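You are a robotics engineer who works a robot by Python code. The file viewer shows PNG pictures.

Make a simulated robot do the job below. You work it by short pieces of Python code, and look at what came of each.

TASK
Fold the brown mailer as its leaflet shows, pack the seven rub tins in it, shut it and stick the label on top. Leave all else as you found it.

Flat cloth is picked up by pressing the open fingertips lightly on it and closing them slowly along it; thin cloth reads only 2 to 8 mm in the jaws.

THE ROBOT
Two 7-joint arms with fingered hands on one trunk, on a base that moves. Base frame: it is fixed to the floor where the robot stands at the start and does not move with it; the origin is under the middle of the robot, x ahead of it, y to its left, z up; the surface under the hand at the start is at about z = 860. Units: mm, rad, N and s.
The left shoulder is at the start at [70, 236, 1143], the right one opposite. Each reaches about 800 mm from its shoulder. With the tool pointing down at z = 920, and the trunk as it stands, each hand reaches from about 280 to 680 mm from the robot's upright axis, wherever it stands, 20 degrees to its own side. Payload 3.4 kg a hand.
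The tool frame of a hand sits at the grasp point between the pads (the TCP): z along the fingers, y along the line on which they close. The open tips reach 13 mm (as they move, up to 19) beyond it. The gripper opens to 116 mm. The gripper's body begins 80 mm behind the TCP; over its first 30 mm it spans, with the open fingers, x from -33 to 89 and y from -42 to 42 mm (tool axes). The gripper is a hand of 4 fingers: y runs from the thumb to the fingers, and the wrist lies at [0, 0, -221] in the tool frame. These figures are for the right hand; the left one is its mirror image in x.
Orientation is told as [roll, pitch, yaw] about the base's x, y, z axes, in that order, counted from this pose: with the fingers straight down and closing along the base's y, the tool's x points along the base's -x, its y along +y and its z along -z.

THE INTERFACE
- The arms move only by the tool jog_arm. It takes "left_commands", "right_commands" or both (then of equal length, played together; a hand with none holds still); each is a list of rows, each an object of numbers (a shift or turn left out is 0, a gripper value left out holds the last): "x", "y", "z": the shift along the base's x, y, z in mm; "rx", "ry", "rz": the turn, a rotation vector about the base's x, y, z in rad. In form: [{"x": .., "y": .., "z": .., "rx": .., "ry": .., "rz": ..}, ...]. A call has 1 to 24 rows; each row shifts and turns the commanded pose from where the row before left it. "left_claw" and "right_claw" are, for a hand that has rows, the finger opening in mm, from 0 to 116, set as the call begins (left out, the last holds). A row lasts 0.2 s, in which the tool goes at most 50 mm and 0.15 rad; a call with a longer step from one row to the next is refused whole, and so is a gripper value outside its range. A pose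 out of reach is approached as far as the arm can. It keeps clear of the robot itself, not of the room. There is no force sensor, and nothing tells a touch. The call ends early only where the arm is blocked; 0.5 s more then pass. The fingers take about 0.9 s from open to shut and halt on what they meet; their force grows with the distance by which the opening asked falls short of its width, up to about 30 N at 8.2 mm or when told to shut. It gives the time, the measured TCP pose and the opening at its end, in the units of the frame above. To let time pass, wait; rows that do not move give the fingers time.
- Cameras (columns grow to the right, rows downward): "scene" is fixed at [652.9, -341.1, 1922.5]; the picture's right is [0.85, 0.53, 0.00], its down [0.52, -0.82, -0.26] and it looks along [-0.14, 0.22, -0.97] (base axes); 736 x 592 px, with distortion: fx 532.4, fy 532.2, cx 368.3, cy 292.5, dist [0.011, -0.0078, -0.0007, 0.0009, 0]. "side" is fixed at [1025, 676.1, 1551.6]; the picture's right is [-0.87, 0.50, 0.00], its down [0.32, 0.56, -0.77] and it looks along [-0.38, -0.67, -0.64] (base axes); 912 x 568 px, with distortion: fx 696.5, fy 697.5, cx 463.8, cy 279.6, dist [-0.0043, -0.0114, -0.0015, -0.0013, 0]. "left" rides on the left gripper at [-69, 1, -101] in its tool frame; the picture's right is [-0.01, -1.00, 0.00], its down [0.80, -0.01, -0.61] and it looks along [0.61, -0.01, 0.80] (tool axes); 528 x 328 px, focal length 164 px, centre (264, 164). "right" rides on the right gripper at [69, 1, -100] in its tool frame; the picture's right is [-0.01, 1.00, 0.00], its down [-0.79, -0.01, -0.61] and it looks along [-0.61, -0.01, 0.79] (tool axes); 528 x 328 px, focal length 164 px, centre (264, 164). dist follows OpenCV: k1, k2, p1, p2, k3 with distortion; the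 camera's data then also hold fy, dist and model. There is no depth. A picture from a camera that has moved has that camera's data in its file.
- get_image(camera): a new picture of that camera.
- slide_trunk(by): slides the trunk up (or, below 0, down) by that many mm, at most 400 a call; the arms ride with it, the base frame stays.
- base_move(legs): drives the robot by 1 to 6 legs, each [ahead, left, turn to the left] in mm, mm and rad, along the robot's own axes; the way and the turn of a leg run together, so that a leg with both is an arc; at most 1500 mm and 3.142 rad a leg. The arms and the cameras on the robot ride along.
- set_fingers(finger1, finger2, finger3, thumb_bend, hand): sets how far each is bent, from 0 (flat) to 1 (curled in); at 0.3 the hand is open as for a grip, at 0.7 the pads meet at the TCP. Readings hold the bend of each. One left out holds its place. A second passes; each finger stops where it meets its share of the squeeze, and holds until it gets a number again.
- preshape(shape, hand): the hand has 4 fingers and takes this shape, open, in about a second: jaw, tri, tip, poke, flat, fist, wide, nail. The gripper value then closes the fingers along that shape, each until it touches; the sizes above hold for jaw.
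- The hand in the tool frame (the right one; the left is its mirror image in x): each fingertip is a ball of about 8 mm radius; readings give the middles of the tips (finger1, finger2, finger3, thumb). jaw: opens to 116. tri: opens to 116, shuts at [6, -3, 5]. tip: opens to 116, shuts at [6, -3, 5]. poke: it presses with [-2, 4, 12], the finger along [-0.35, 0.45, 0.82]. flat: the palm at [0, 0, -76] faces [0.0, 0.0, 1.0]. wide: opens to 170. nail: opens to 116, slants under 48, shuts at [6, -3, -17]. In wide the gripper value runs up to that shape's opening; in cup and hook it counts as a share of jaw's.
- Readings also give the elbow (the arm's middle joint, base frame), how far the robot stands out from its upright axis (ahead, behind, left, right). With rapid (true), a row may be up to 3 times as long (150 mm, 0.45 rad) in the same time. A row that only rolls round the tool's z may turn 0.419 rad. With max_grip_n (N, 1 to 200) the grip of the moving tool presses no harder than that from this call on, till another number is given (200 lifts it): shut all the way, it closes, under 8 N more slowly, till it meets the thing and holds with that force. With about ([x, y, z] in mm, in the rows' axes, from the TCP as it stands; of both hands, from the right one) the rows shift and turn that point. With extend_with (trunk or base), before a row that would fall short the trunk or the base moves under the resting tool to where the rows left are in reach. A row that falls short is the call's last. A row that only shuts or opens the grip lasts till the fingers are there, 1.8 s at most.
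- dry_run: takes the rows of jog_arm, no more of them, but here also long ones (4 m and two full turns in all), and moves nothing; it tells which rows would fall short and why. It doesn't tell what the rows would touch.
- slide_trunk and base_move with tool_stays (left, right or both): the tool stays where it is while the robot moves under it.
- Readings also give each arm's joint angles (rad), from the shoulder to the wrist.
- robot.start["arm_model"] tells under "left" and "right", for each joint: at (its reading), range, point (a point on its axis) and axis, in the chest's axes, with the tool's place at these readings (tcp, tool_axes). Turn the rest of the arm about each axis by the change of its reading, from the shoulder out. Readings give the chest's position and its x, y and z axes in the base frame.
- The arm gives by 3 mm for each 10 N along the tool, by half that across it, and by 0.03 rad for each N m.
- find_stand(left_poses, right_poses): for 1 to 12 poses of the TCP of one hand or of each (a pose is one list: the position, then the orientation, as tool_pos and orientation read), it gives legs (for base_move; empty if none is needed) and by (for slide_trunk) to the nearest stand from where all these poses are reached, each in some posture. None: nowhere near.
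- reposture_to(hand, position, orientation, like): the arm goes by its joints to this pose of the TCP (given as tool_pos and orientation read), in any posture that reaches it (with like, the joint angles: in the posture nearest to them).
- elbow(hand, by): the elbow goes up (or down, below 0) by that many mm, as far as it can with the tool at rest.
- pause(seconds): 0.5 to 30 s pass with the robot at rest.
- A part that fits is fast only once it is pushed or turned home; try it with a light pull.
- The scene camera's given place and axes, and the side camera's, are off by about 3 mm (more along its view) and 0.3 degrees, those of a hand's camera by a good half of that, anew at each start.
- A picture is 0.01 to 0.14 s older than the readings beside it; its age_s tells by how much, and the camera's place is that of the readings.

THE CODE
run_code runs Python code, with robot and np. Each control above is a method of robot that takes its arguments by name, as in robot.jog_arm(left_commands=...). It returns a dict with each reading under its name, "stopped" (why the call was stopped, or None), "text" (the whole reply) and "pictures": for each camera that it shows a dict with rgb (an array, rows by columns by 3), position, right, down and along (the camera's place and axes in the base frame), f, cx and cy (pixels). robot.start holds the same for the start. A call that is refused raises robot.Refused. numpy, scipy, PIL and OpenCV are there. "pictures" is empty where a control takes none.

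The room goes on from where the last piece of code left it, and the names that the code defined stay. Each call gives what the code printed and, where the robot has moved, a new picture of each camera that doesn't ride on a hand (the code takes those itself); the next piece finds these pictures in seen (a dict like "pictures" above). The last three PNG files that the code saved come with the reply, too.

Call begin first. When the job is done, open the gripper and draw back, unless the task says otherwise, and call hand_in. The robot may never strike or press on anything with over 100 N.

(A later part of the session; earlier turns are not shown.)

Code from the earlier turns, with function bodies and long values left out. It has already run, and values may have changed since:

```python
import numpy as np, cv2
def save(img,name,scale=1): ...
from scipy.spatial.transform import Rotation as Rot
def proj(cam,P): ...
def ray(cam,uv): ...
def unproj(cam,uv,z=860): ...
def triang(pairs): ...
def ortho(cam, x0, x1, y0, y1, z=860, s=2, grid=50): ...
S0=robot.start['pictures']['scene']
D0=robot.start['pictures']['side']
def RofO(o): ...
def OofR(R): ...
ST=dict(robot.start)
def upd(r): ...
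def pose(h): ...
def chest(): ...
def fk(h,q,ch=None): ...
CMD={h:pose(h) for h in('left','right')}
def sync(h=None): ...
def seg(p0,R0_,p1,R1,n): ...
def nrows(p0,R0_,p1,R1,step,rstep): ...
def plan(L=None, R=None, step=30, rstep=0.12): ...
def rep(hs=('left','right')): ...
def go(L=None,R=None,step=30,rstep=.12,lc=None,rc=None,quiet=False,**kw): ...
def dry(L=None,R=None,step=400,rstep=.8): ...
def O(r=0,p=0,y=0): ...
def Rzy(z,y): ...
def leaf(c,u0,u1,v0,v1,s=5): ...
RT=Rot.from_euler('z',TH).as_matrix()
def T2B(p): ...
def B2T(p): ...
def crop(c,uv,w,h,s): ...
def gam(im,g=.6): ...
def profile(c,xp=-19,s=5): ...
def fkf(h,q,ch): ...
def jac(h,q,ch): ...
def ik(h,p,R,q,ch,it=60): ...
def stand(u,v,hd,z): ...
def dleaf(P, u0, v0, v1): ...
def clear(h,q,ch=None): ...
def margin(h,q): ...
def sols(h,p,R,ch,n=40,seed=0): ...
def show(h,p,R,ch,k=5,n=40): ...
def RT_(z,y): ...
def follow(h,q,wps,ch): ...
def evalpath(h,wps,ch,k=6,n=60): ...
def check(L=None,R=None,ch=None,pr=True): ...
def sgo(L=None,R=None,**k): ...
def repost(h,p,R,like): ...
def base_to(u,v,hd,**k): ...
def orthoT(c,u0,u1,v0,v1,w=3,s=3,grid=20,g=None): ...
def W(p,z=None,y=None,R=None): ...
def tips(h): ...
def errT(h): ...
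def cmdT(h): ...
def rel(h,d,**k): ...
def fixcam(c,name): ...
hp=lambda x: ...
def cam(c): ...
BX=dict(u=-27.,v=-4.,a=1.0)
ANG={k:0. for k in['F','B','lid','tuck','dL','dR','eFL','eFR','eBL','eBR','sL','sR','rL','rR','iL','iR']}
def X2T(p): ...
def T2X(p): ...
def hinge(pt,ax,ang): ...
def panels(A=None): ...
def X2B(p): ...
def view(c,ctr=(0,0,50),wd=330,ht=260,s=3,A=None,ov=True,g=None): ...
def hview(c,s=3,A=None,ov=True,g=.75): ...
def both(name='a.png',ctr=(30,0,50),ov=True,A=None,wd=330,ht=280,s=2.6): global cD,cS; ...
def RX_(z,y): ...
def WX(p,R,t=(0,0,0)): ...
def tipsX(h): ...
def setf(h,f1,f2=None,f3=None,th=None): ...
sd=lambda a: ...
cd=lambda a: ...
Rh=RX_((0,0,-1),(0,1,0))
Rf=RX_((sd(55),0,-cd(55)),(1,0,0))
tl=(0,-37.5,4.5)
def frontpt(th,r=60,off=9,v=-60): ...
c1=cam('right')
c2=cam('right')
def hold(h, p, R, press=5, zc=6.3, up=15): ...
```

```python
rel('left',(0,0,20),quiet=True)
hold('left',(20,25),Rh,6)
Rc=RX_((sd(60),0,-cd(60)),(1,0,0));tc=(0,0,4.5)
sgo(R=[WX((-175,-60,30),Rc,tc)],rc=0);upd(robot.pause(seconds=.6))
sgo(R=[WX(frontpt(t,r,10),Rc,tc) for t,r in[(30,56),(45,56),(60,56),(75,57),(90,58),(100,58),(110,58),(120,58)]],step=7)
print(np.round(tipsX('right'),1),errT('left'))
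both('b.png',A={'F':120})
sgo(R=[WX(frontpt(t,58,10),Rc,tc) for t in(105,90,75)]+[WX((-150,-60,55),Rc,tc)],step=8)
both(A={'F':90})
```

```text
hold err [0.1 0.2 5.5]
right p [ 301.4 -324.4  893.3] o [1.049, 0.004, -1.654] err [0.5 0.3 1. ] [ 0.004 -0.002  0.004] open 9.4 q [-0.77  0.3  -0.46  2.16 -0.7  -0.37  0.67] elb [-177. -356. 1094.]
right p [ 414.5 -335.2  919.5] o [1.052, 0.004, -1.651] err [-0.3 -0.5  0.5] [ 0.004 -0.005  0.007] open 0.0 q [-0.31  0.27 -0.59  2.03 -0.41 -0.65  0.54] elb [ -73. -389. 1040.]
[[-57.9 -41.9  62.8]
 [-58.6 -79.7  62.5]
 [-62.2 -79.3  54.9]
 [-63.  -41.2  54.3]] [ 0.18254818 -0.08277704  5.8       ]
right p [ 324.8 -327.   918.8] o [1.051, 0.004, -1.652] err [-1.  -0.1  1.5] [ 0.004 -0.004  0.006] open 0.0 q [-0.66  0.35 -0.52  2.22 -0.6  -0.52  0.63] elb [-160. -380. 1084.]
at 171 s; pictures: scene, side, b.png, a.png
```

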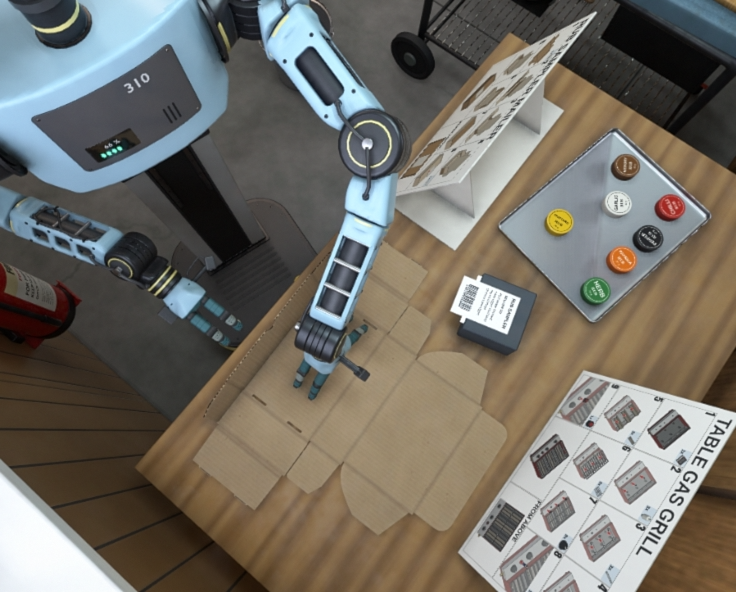

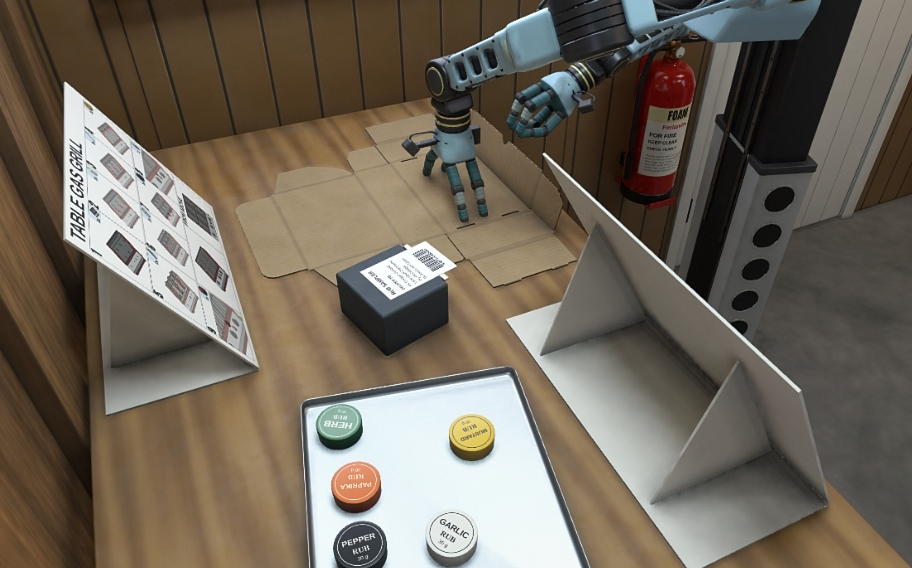

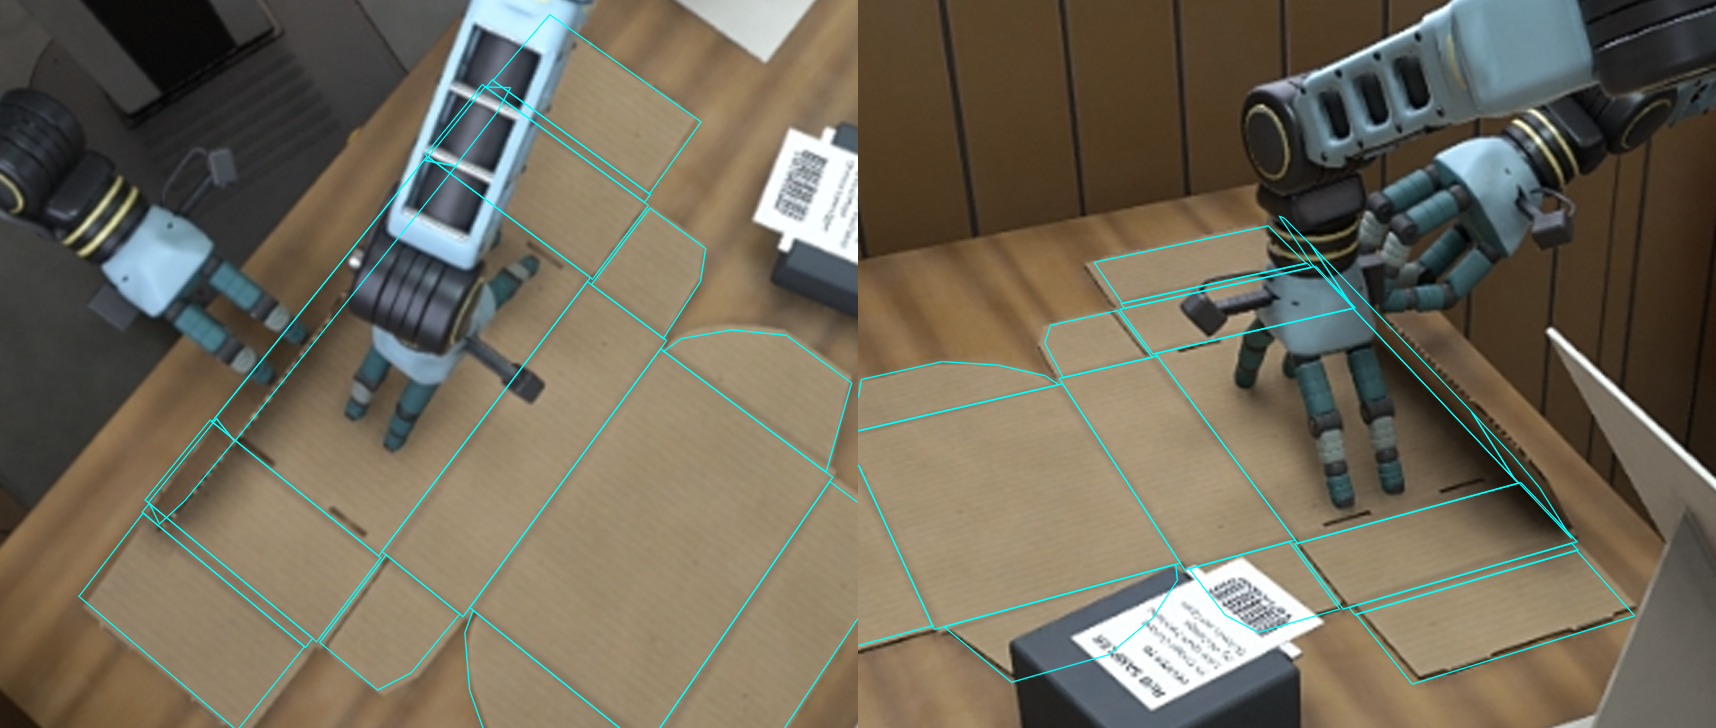

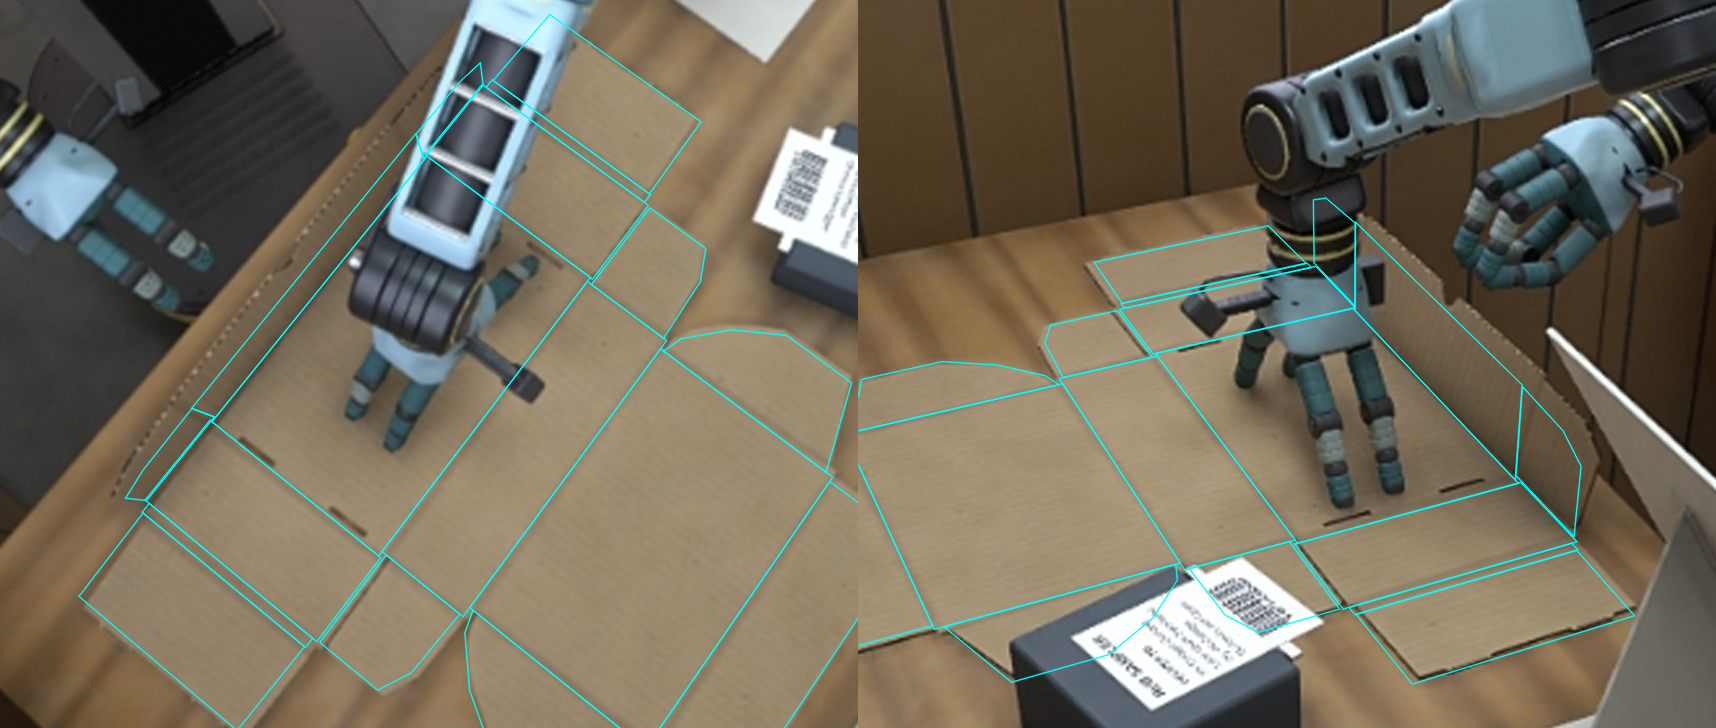

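```python
def fitpose(c=None,use=(0,1,2,3),w=2.,rad=9,apply=True):
    c=c or cam('scene');src=[];dst=[]
    for i,(x,y) in enumerate([(-43.5,124),(43.5,124),(-43.5,-124),(43.5,-124)]):
        if i not in use:continue
        s=4;U,V=np.meshgrid(np.arange(-26-rad,26+rad,1/s),np.arange(-8-rad,8+rad,1/s),indexing='ij')
        uv=proj(c,X2B(np.stack([U+x,V+y,np.full_like(U,w)],-1))).astype(np.float32)
        g=cv2.remap(cv2.cvtColor(c['rgb'],cv2.COLOR_RGB2GRAY).astype(np.float32),uv[...,0],uv[...,1],cv2.INTER_CUBIC)
        a,b=np.meshgrid(np.arange(-26,26,1/s),np.arange(-8,8,1/s),indexing='ij')
        t=cv2.GaussianBlur(-((np.abs(a)<16.5)&(np.abs(b)<2.2)).astype(np.float32),(0,0),4)
        m=cv2.matchTemplate(g,t,cv2.TM_CCOEFF_NORMED);iy,ix=np.unravel_index(m.argmax(),m.shape)
        d=np.array([iy/s-rad,ix/s-rad]);print('slot',i,d,round(float(m.max()),2),end='; ')
        if m.max()>.6: src.append((x,y));dst.append(X2T((x+d[0],y+d[1],0))[:2])
    src=np.array(src);dst=np.array(dst)
    if len(src)<2:print('no fit');return
    if np.ptp(src[:,1])>100:
        s0=src-src.mean(0);d0=dst-dst.mean(0);a=np.arctan2((s0[:,0]*d0[:,1]-s0[:,1]*d0[:,0]).sum(),(s0*d0).sum())
    else:a=np.radians(BX['a'])
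    t=dst.mean(0)-np.array([[np.cos(a),-np.sin(a)],[np.sin(a),np.cos(a)]])@src.mean(0)
    print('\npose',np.round(t,1),round(np.degrees(a),2))
    if apply:BX.update(u=t[0],v=t[1],a=np.degrees(a))
fitpose(cS);fitpose(cD,apply=False)
sgo(R=[WX(frontpt(t,r,10),Rc,tc) for t,r in[(70,57),(90,58),(100,58),(110,58),(120,58),(131,58)]],step=7)
both('b.png',A={'F':130})
sgo(R=[WX(frontpt(t,58,10),Rc,tc) for t in(115,100,80)]+[WX((-150,-60,55),Rc,tc)],step=8)
fitpose();both(A={'F':90})
```

```text
slot 0 [3.5 9. ] 0.31; slot 1 [-2.25  0.  ] 0.62; slot 2 [ 4.   -3.75] 0.92; slot 3 [ 4.   -1.75] 0.93; 
pose [-25.1  -6.2] 2.48
slot 0 [ 0.75 -2.5 ] 0.94; slot 1 [-0.75 -2.75] 0.87; slot 2 [-9.  9.] -0.11; slot 3 [ 0. -2.] 0.91; 
pose [-25.   -8.6] 2.49
right p [ 425.3 -339.9  916.1] o [1.052, 0.003, -1.653] err [-1.7 -0.6  2. ] [ 0.003 -0.005  0.005] open 0.0 q [-0.26  0.27 -0.6   1.99 -0.4  -0.65  0.55] elb [ -62. -397. 1038.]
right p [ 326.8 -333.2  918. ] o [1.053, 0.005, -1.652] err [-0.9 -0.   0.8] [ 0.004 -0.006  0.006] open 0.0 q [-0.65  0.37 -0.51  2.22 -0.57 -0.52  0.62] elb [-156. -387. 1082.]
slot 0 [9.   4.25] 0.23; slot 1 [-0.25  1.  ] 0.52; slot 2 [ 0.  -0.5] 0.84; slot 3 [ 0.   -0.75] 0.93; 
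pose [-25.1  -6.8] 2.48
at 179 s; pictures: scene, side, b.png, a.png
```

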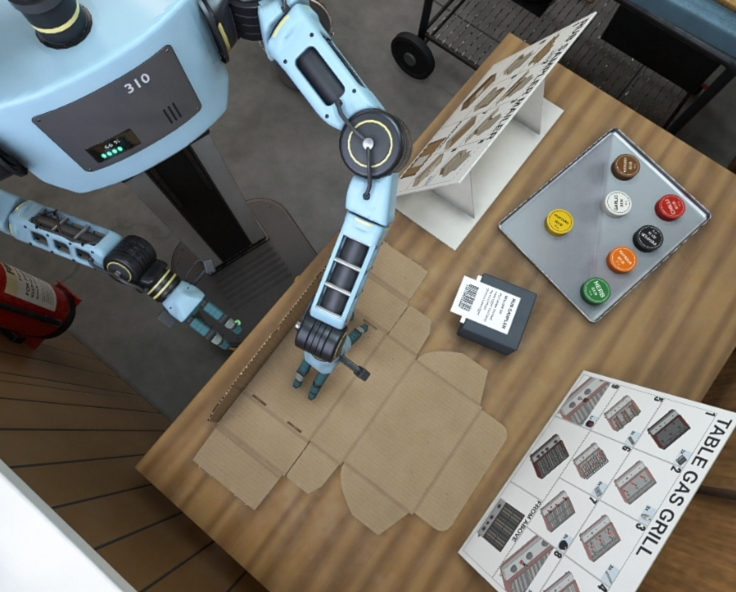

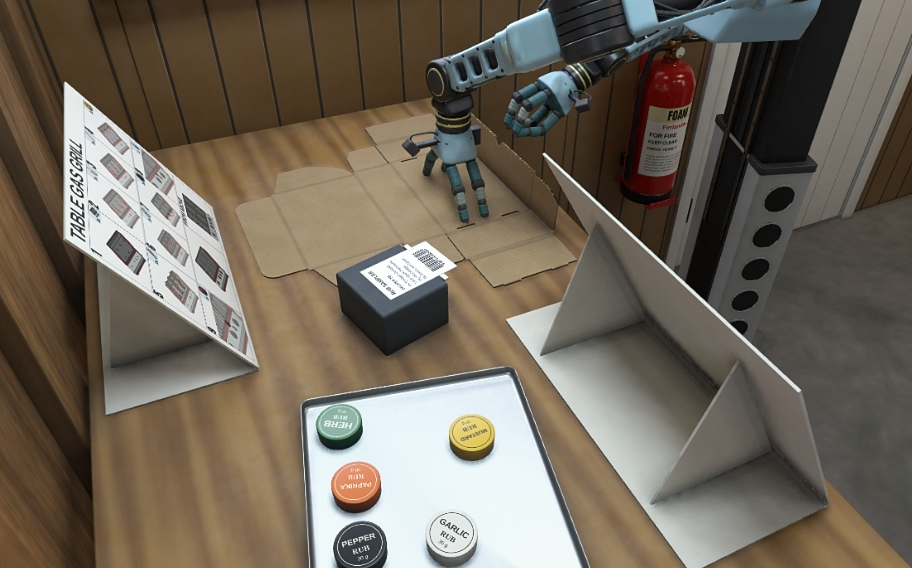

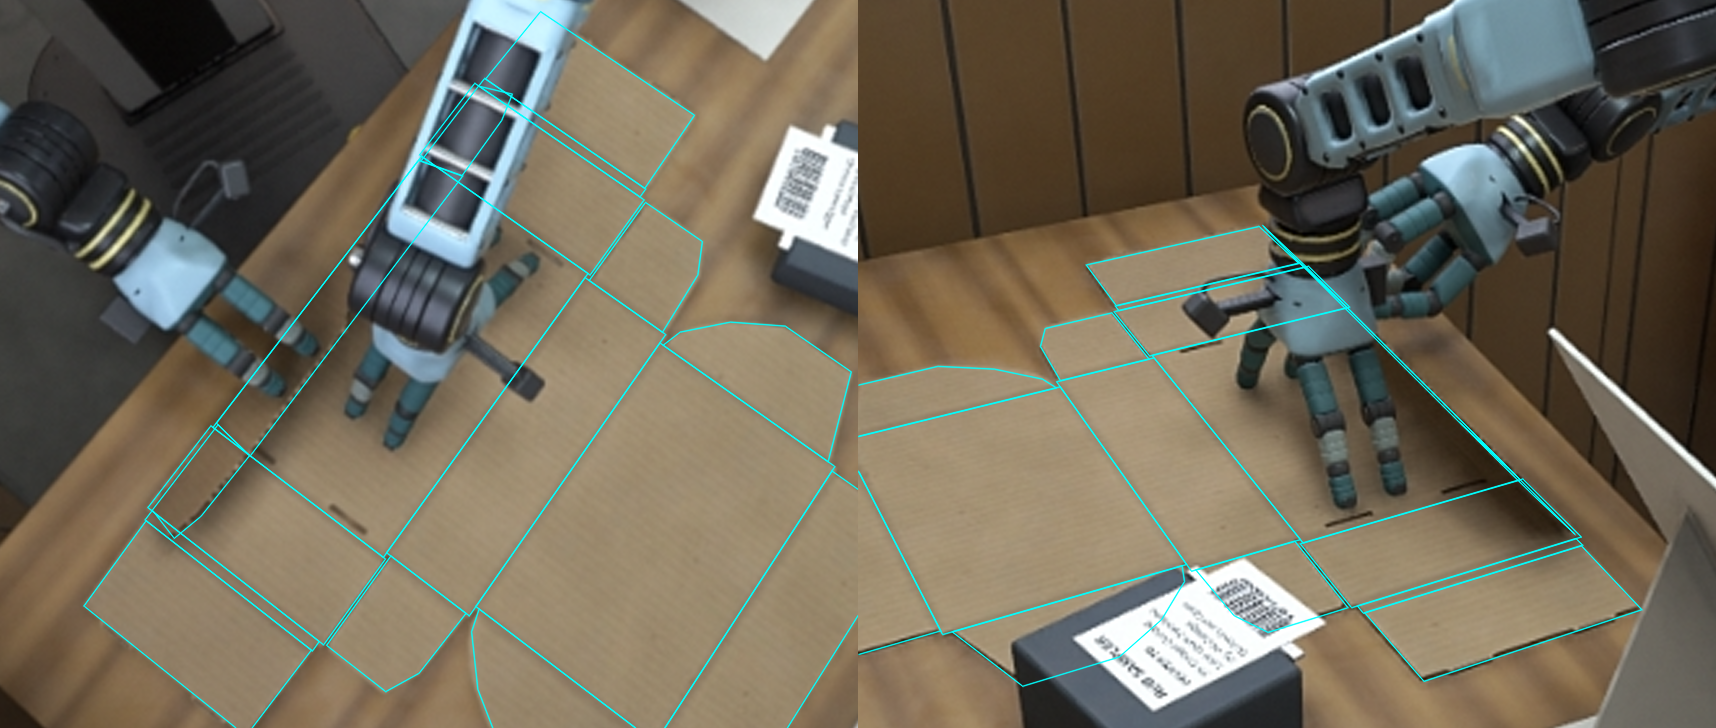

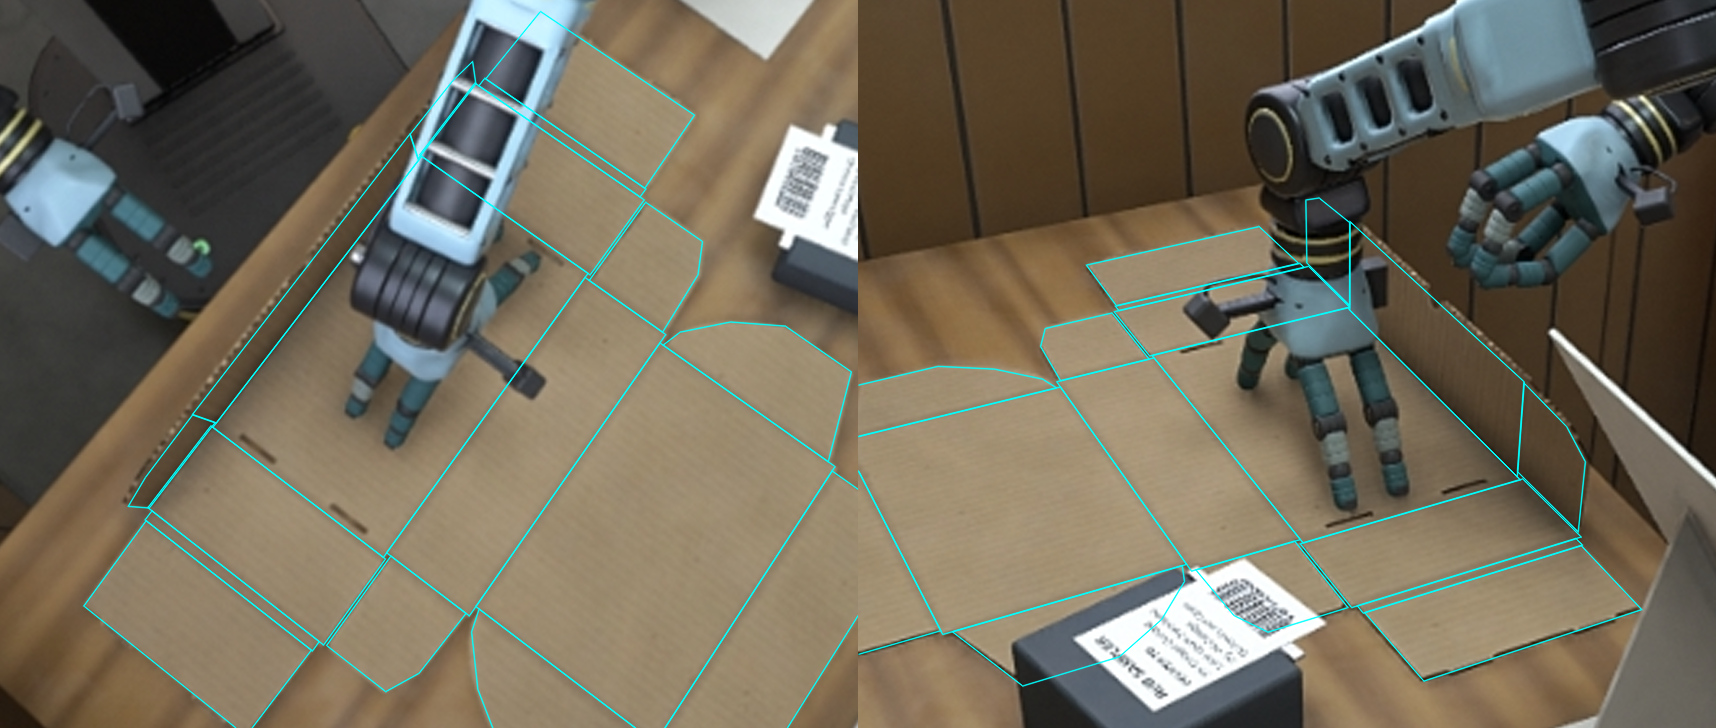

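```python
ANG['F']=88.
rel('left',(0,0,30),quiet=True)
sgo(L=W((20,190,170),(0,-.2,-1),(0,1,0)))
fitpose()
Rp=RX_((sd(6),0,-cd(6)),(1,0,0))
wp=[WX((-150,-60,100),RX_((sd(40),0,-cd(40)),(1,0,0))),WX((-95,-30,115),Rp),WX((-87,-30,95),Rp)]
check(R=wp)
sgo(R=wp,rc=45);both()
```

```text
left p [ 549.4  -93.6 1028.6] o [-0.197, 0.008, -0.097] err [-1.  -1.2 -1.4] [0.001 0.008 0.008] open 149.1 q [ 1.82  1.04 -2.04  1.88 -1.42  1.12 -0.49] elb [ 424.  215. 1332.]
slot 0 [2.25 2.  ] 0.68; slot 1 [0.75 1.5 ] 0.93; slot 2 [0.   0.25] 0.81; slot 3 [-0.25 -0.25] 0.91; 
pose [-24.4  -5.9] 2.12
check right reach True margin 0.01 ('tab', 87) qend [ 0.5   0.2  -0.84  1.85  0.48 -1.92  0.61]
right p [ 397.2 -306.6  955.3] o [0.107, -0.001, -1.633] err [0.4 0.1 0.3] [-0.001 -0.002  0.006] open 44.5 q [ 0.47  0.19 -0.82  1.85  0.45 -1.92  0.59] elb [ 120. -445. 1070.]
at 185 s; pictures: scene, side, a.png
```

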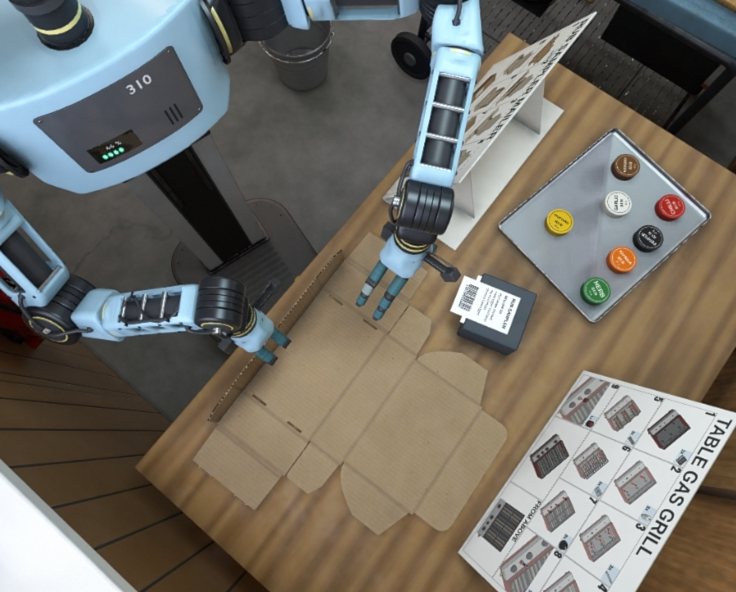

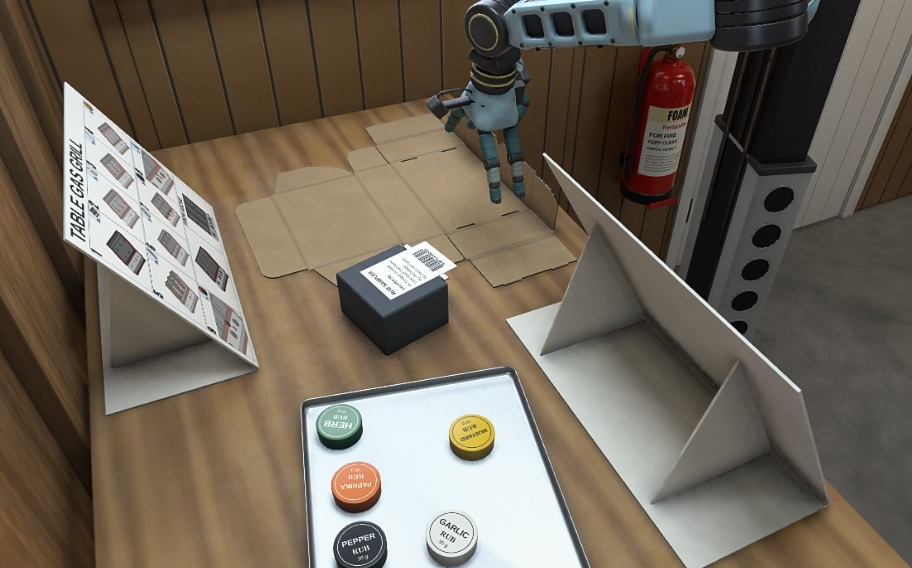

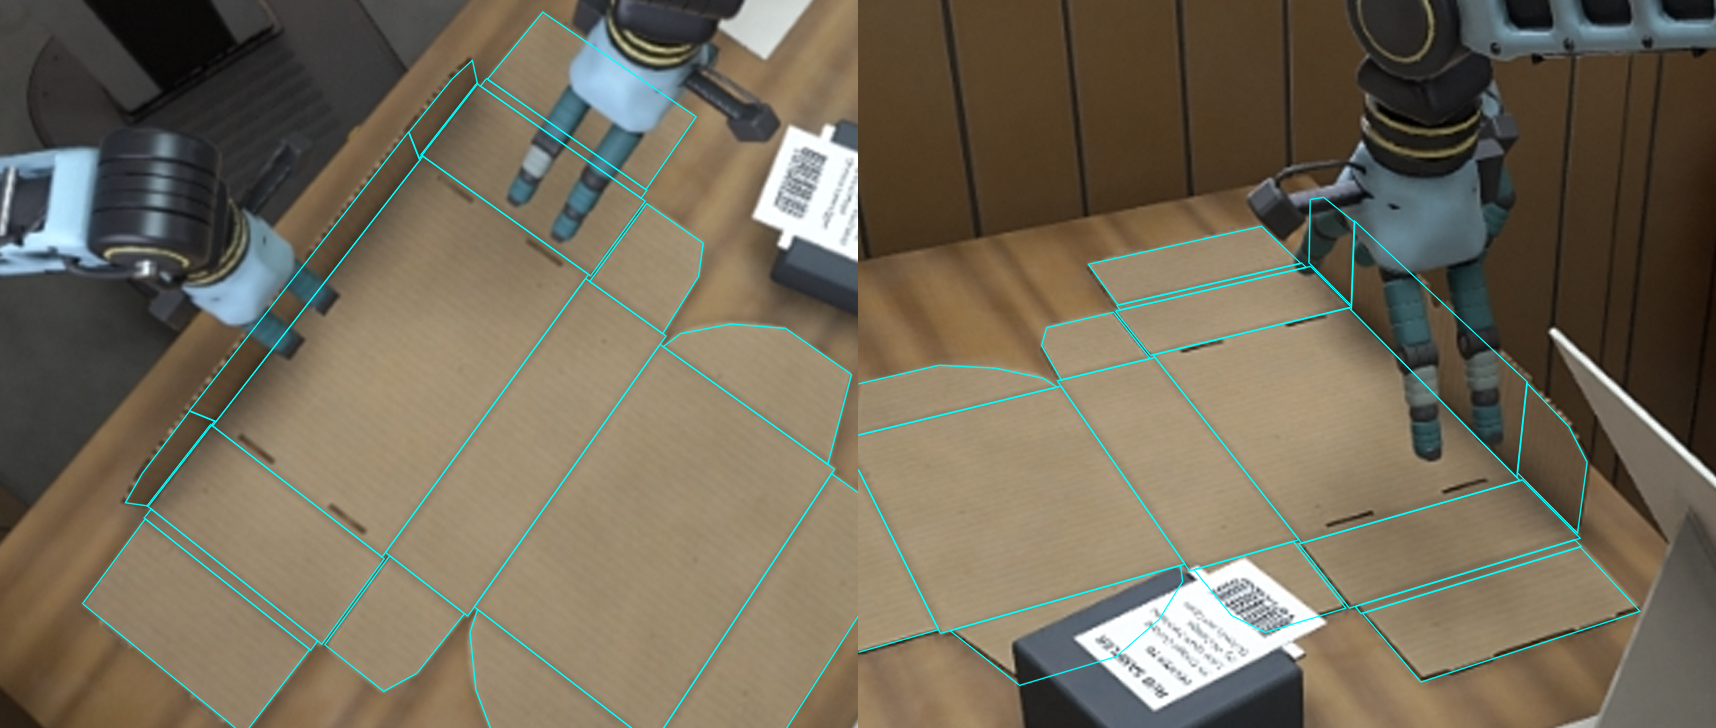

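```python
Rp=RX_((sd(3),0,-cd(3)),(1,0,0))
sgo(R=[WX((-84,-30,42),Rp)],step=15)
go(R=(None,None),rc=0,max_grip_n=14);print(ST['right_opening'],np.round(tipsX('right'),1))
p0,R0h=CMD['right']
def movebox(h,u,v,a,step=8,dz=0):
    p,R=CMD[h];px=T2X(B2T(p));da=a-BX['a']
    BX.update(u=u,v=v,a=a)
    sgo(**{'L' if h=='left' else 'R':[(X2B(px+[0,0,dz]),Rot.from_euler('z',da,degrees=True).as_matrix()@R)]},step=step,rstep=.03)
movebox('right',-80,-56,0)
fitpose();both()
```

```text
right p [ 399.1 -309.3  902.1] o [0.057, 0.003, -1.635] err [-0.7 -2.4  0.1] [ 0.003 -0.005  0.004] open 44.5 q [ 0.44  0.18 -0.85  1.7   0.43 -1.8   0.55] elb [ 115. -439. 1064.]
right p [ 399.3 -309.2  901.9] o [0.057, 0.003, -1.633] err [-0.5 -2.3 -0.1] [ 0.003 -0.005  0.006] open 0.1 q [ 0.44  0.18 -0.85  1.7   0.43 -1.8   0.55] elb [ 115. -439. 1064.]
0.1 [[-78.  -12.3  38.5]
 [-77.9 -51.4  37.2]
 [-90.5 -50.7  37.5]
 [-91.6 -14.1  35.7]]
right p [ 338.3 -349.8  901.9] o [0.061, 0.005, -1.667] err [-0.2 -2.1 -0.1] [ 0.004 -0.009  0.008] open 0.1 q [ 0.3   0.4  -0.79  1.97  0.48 -1.81  0.58] elb [  57. -478. 1061.]
slot 0 [1.5  0.75] 0.8; slot 1 [1.25 0.5 ] 0.92; slot 2 [ 1.25 -1.  ] 0.84; slot 3 [ 1.25 -1.25] 0.9; 
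pose [-78.7 -56.2] -0.04
at 192 s; pictures: scene, side, a.png
```

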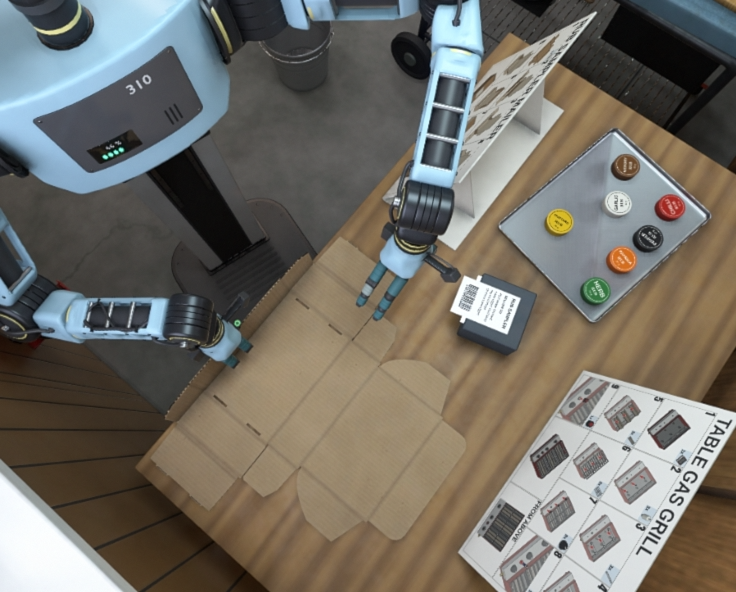

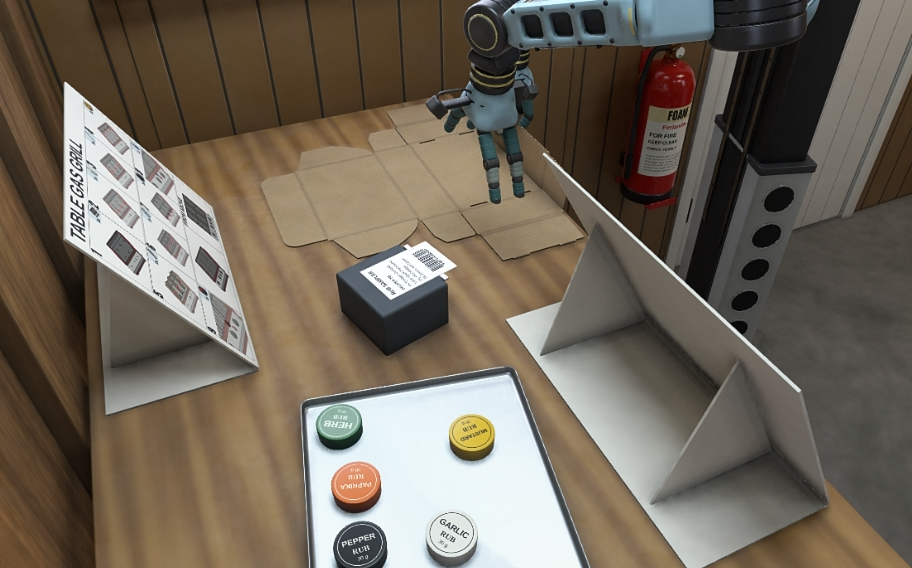

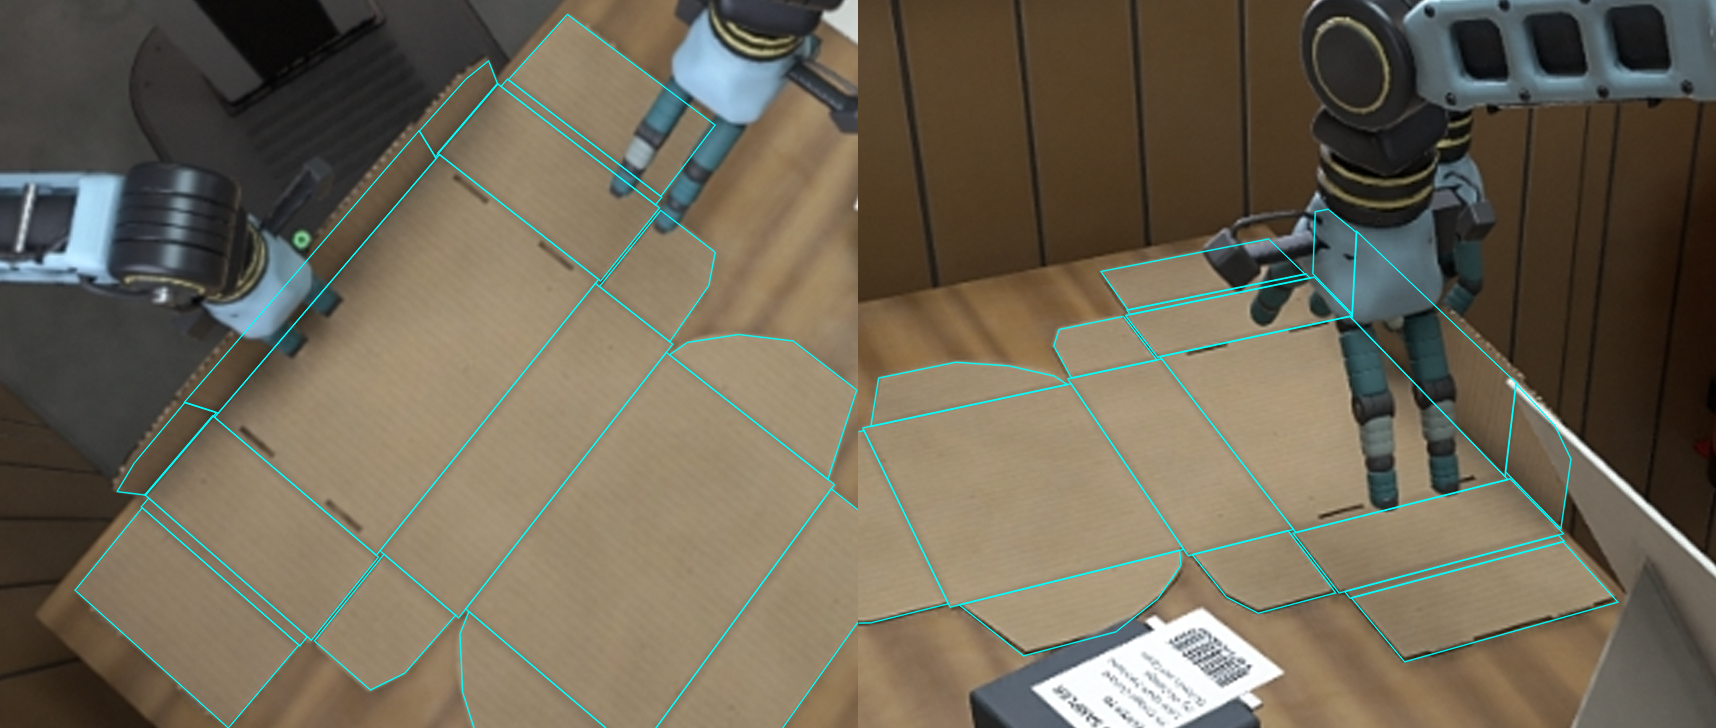

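```python
def knuckle(t):
    s=1 if t[3]>0 else -1;b=np.array([27.,-80]);p=np.array([t[1]*s,t[2]]);d=p-b;D=min(np.linalg.norm(d),94.9)
    a=(45**2-50**2+D*D)/(2*D);hh=np.sqrt(max(45**2-a*a,0));e=d/np.linalg.norm(d);k=b+a*e+hh*np.array([e[1],-e[0]])
    return np.array([t[0],k[0]*s,k[1]]),np.array([t[0],27.*s,-80])
def ftips(y,z=4.5,y2=None,z2=None):
    y2=y if y2 is None else y2;z2=z if z2 is None else z2
    return [[19,y,z],[-19,y,z],[-19,-y2,z2],[19,-y2,z2]]
def handpts(h,ft):
    P=[];m=1 if h=='right' else -1
    for i,t in enumerate(ft):
        k,b=knuckle([*t,1 if i<2 else -1]);t=np.array(t,float)
        P.append((*t,7.5,'tip%d'%i))
        for f in(.2,.4,.6,.8):P.append((*(t+(k-t)*f),7.5+f*1.5,'dist%d'%i))
        for f in(0,.25,.5,.75,1):P.append((*(k+(b-k)*f),9.5,'prox%d'%i))
    for x in(-23,0,23):
        for y in(-32,-11,11,32):
            for z in(-88,-110):P.append((x,y,z,10,'body'))
    for z in(-140,-165,-190):P.append((0,0,z,36,'neck'))
    P.append((0,0,-221,52,'wrist'))
    for x,z,r in[(45,-120,10),(60,-113,13),(74,-106,16)]:P.append((x*m,0,z,r,'cam'))
    P.append((-38*m,0,-95,10,'back'));P.append((-38*m,0,-112,10,'back'))
    return np.array([p[:3] for p in P],float),np.array([p[3] for p in P],float),[p[4] for p in P]
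def dpoly(Q,poly):
    n=np.cross(poly[1]-poly[0],poly[2]-poly[0]);n/=np.linalg.norm(n);d=(Q-poly[0])@n;ins=np.ones(len(Q),bool);best=np.full(len(Q),1e9)
    for a,b in zip(poly,np.roll(poly,-1,0)):
        e=b-a;ins&=(np.cross(e,Q-a)@n>=0);t=np.clip((Q-a)@e/(e@e),0,1);best=np.minimum(best,np.linalg.norm(Q-a-t[:,None]*e,axis=1))
    return np.where(ins,np.abs(d),best)
DISP=np.array([[165,212],[268,240],[240,350],[137,322]]);LAB=np.array([[127,228,77],[235,256,77],[216,328,77],[108,300,77.]])
def near(h,w,ft,A=None,lim=8,other=None):
    P,r,nm=handpts(h,ft);Pb=w[0]+P@w[1].T;Qt=B2T(Pb);Q=T2X(Qt);out=[]
    for n,poly in panels(A).items():
        if n[0]=='T':continue
        d=dpoly(Q,poly)-r-1.5
        seen_=set()
        for i in np.argsort(d):
            g=nm[i][:4].rstrip('0123')
            if d[i]>=lim:break
            if g in seen_:continue
            seen_.add(g);out.append('%s-%s %.0f'%(n,nm[i],d[i]))
    d=np.where(Qt[:,0]>-165-r,Qt[:,2]-r,99)
    if d.min()<lim:out.append('table-%s %.0f'%(nm[d.argmin()],d.min()))
    Qc=Qt.copy();Qc[:,2]=np.maximum(Qc[:,2],76)
    d=np.minimum(dpoly(Qc,np.c_[DISP,[76]*4]),dpoly(Qt,LAB))-r
    if d.min()<lim+15:out.append('DISP-%s %.0f'%(nm[d.argmin()],d.min()))
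    if other is not None:
        ho='left' if h=='right' else 'right';P2,r2,n2=handpts(ho,other[1]);P2=other[0][0]+P2@other[0][1].T
        D=np.linalg.norm(Pb[:,None]-P2[None],axis=2)-r[:,None]-r2[None];i,j=np.unravel_index(D.argmin(),D.shape)
        if D.min()<lim+25:out.append('HAND %s-%s %.0f'%(nm[i],n2[j],D.min()))
    return out
go(R=(None,None),rc=45,max_grip_n=200,quiet=True)
rel('right',(0,0,60),quiet=True)
RhR=RX_((0,0,-1),(0,1,0))
wp=[WX((-20,0,110),RX_((.12,0,-1),(1,1,0))),WX((-15,0,60),RhR)]
check(R=wp);sgo(R=wp)
print(setf('right',.12))
hold('right',(-15,5),RhR,6)
a_=np.array([.52,-.85,0]);a_/=np.linalg.norm(a_)
def Rscoop(a,tilt): return RX_(a*sd(tilt)+np.array([0,0,-cd(tilt)]),-a)
upd(robot.preshape(shape='nail',hand='left'));go(L=(None,None),lc=44,quiet=True);upd(robot.pause(seconds=1));print(ST['left_fingertips'])
tn=np.mean(np.array(ST['left_fingertips'])[:2],0);tn[0]=0;print(tn)
E0=np.array([210,175,0.]);Rs=Rscoop(a_,24)
wp=[WX(E0-a_*18+[-30,0,130],Rs,tn),WX(E0-a_*18+[0,0,30],Rs,tn)]
check(L=wp);print(near('left',WX(E0-a_*18+[0,0,9],Rs,tn),ST['left_fingertips']))
```

```text
check right reach True margin 0.06 ('sill', 70) qend [ 0.8   0.34 -1.15  1.62  0.86 -1.68 -0.79]
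right p [ 412.8 -324.7  920. ] o [0.002, 0.006, -0.102] err [1.3 0.7 0. ] [0.003 0.006 0.003] open 44.2 q [ 0.86  0.35 -1.22  1.62  0.92 -1.65 -0.75] elb [ 168. -505. 1134.]
[[ 19.   77.5  -1.2]
 [-19.1  79.7  -2.4]
 [-19.3 -80.7  -2.7]
 [ 19.5 -82.   -4.2]]
hold err [ 0.8 -2.   4.8]
[[-18.9, 26.4, -13.3], [19.5, 26.5, -14.8], [19.9, -26.5, -15.7], [-19.6, -27.3, -13.3]]
[  0.    26.45 -14.05]
check left reach True margin 0.53 ('disp', 31) qend [ 1.39  0.59 -2.    1.18 -1.44  0.61 -0.16]
Traceback (most recent call last):
  File "code35", line 64, in <module>
    check(L=wp);print(near('left',WX(E0-a_*18+[0,0,9],Rs,tn),ST['left_fingertips']))
                      ~~~~^^^^^^^^^^^^^^^^^^^^^^^^^^^^^^^^^^^^^^^^^^^^^^^^^^^^^^^^^
  File "code35", line 44, in near
    d=np.minimum(dpoly(Qc,np.c_[DISP,[76]*4]),dpoly(Qt,LAB))-r
                 ~~~~~^^^^^^^^^^^^^^^^^^^^^^^
  File "code35", line 25, in dpoly
    n=np.cross(poly[1]-poly[0],poly[2]-poly[0]);n/=np.linalg.norm(n);d=(Q-poly[0])@n;ins=np.ones(len(Q),bool);best=np.full(len(Q),1e9)
                                                ^^^^^^^^^^^^^^^^^^^^
numpy._core._exceptions._UFuncOutputCastingError: Cannot cast ufunc 'divide' output from dtype('float64') to dtype('int64') with casting rule 'same_kind'
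at 207 s; pictures: scene, side
```

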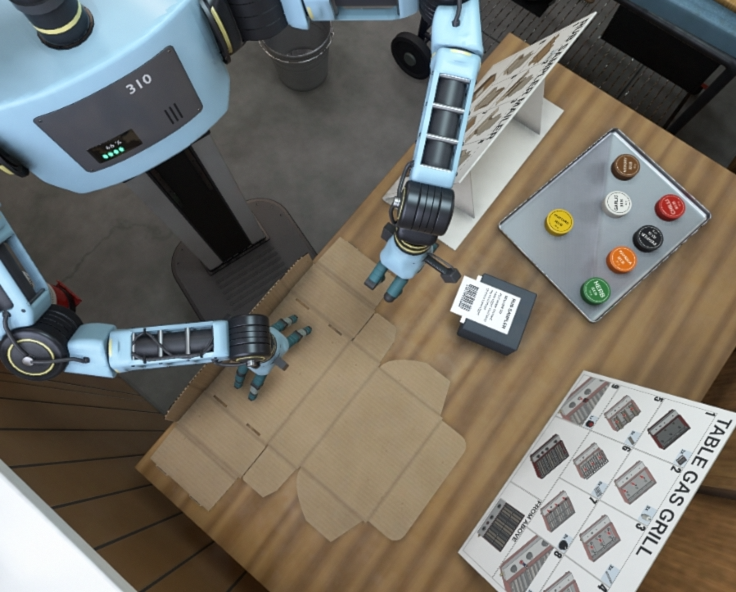

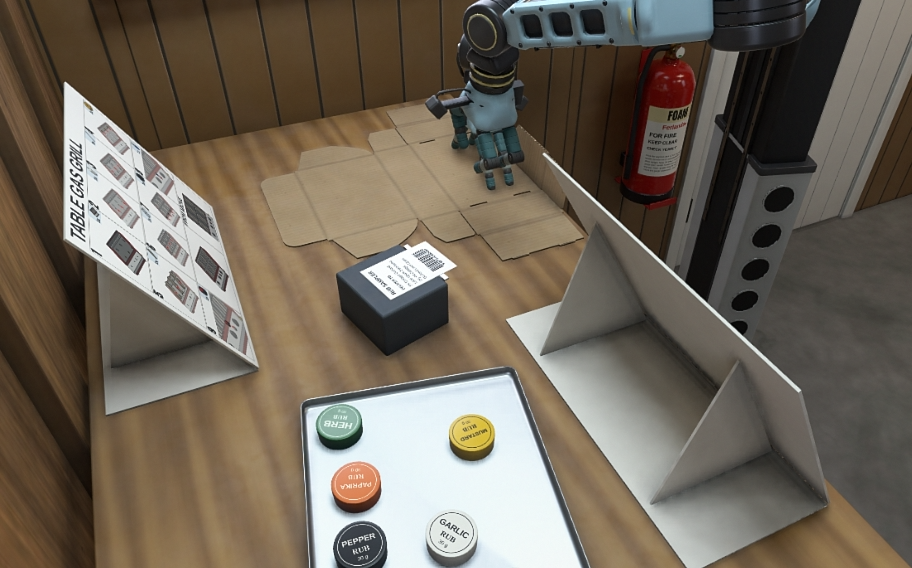

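```python
S0f=fixcam(S0,'scene');D0f=fixcam(D0,'side')
save(np.hstack([crop(S0f,(493,312),110,100,7),crop(D0f,(397,297),130,118.2,770/130)[:700]]),'b.png')
DISP=DISP.astype(float)
print(near('left',WX(E0-a_*18+[0,0,9],Rs,tn),ST['left_fingertips']))
sgo(L=wp);fitpose();both(ctr=(100,60,30));save(hview(cam('left')),'l.png')
```

```text
['table-tip0 1']
left p [ 656.4 -187.7  887.8] o [-0.418, 0.004, 0.448] err [-2.4 -1.9 -0.1] [-0.001  0.004  0.004] open 44.2 q [ 1.37  0.61 -1.96  1.2  -1.48  0.62 -0.14] elb [ 457.  103. 1246.]
slot 0 [1.  0.5] 0.6; slot 1 [0.   0.25] 0.91; slot 2 [ 0. -1.] 0.71; slot 3 [-0.25 -1.5 ] 0.87; 
pose [-78.5 -56.7] -0.2
at 209 s; pictures: scene, side, b.png, a.png, l.png
```

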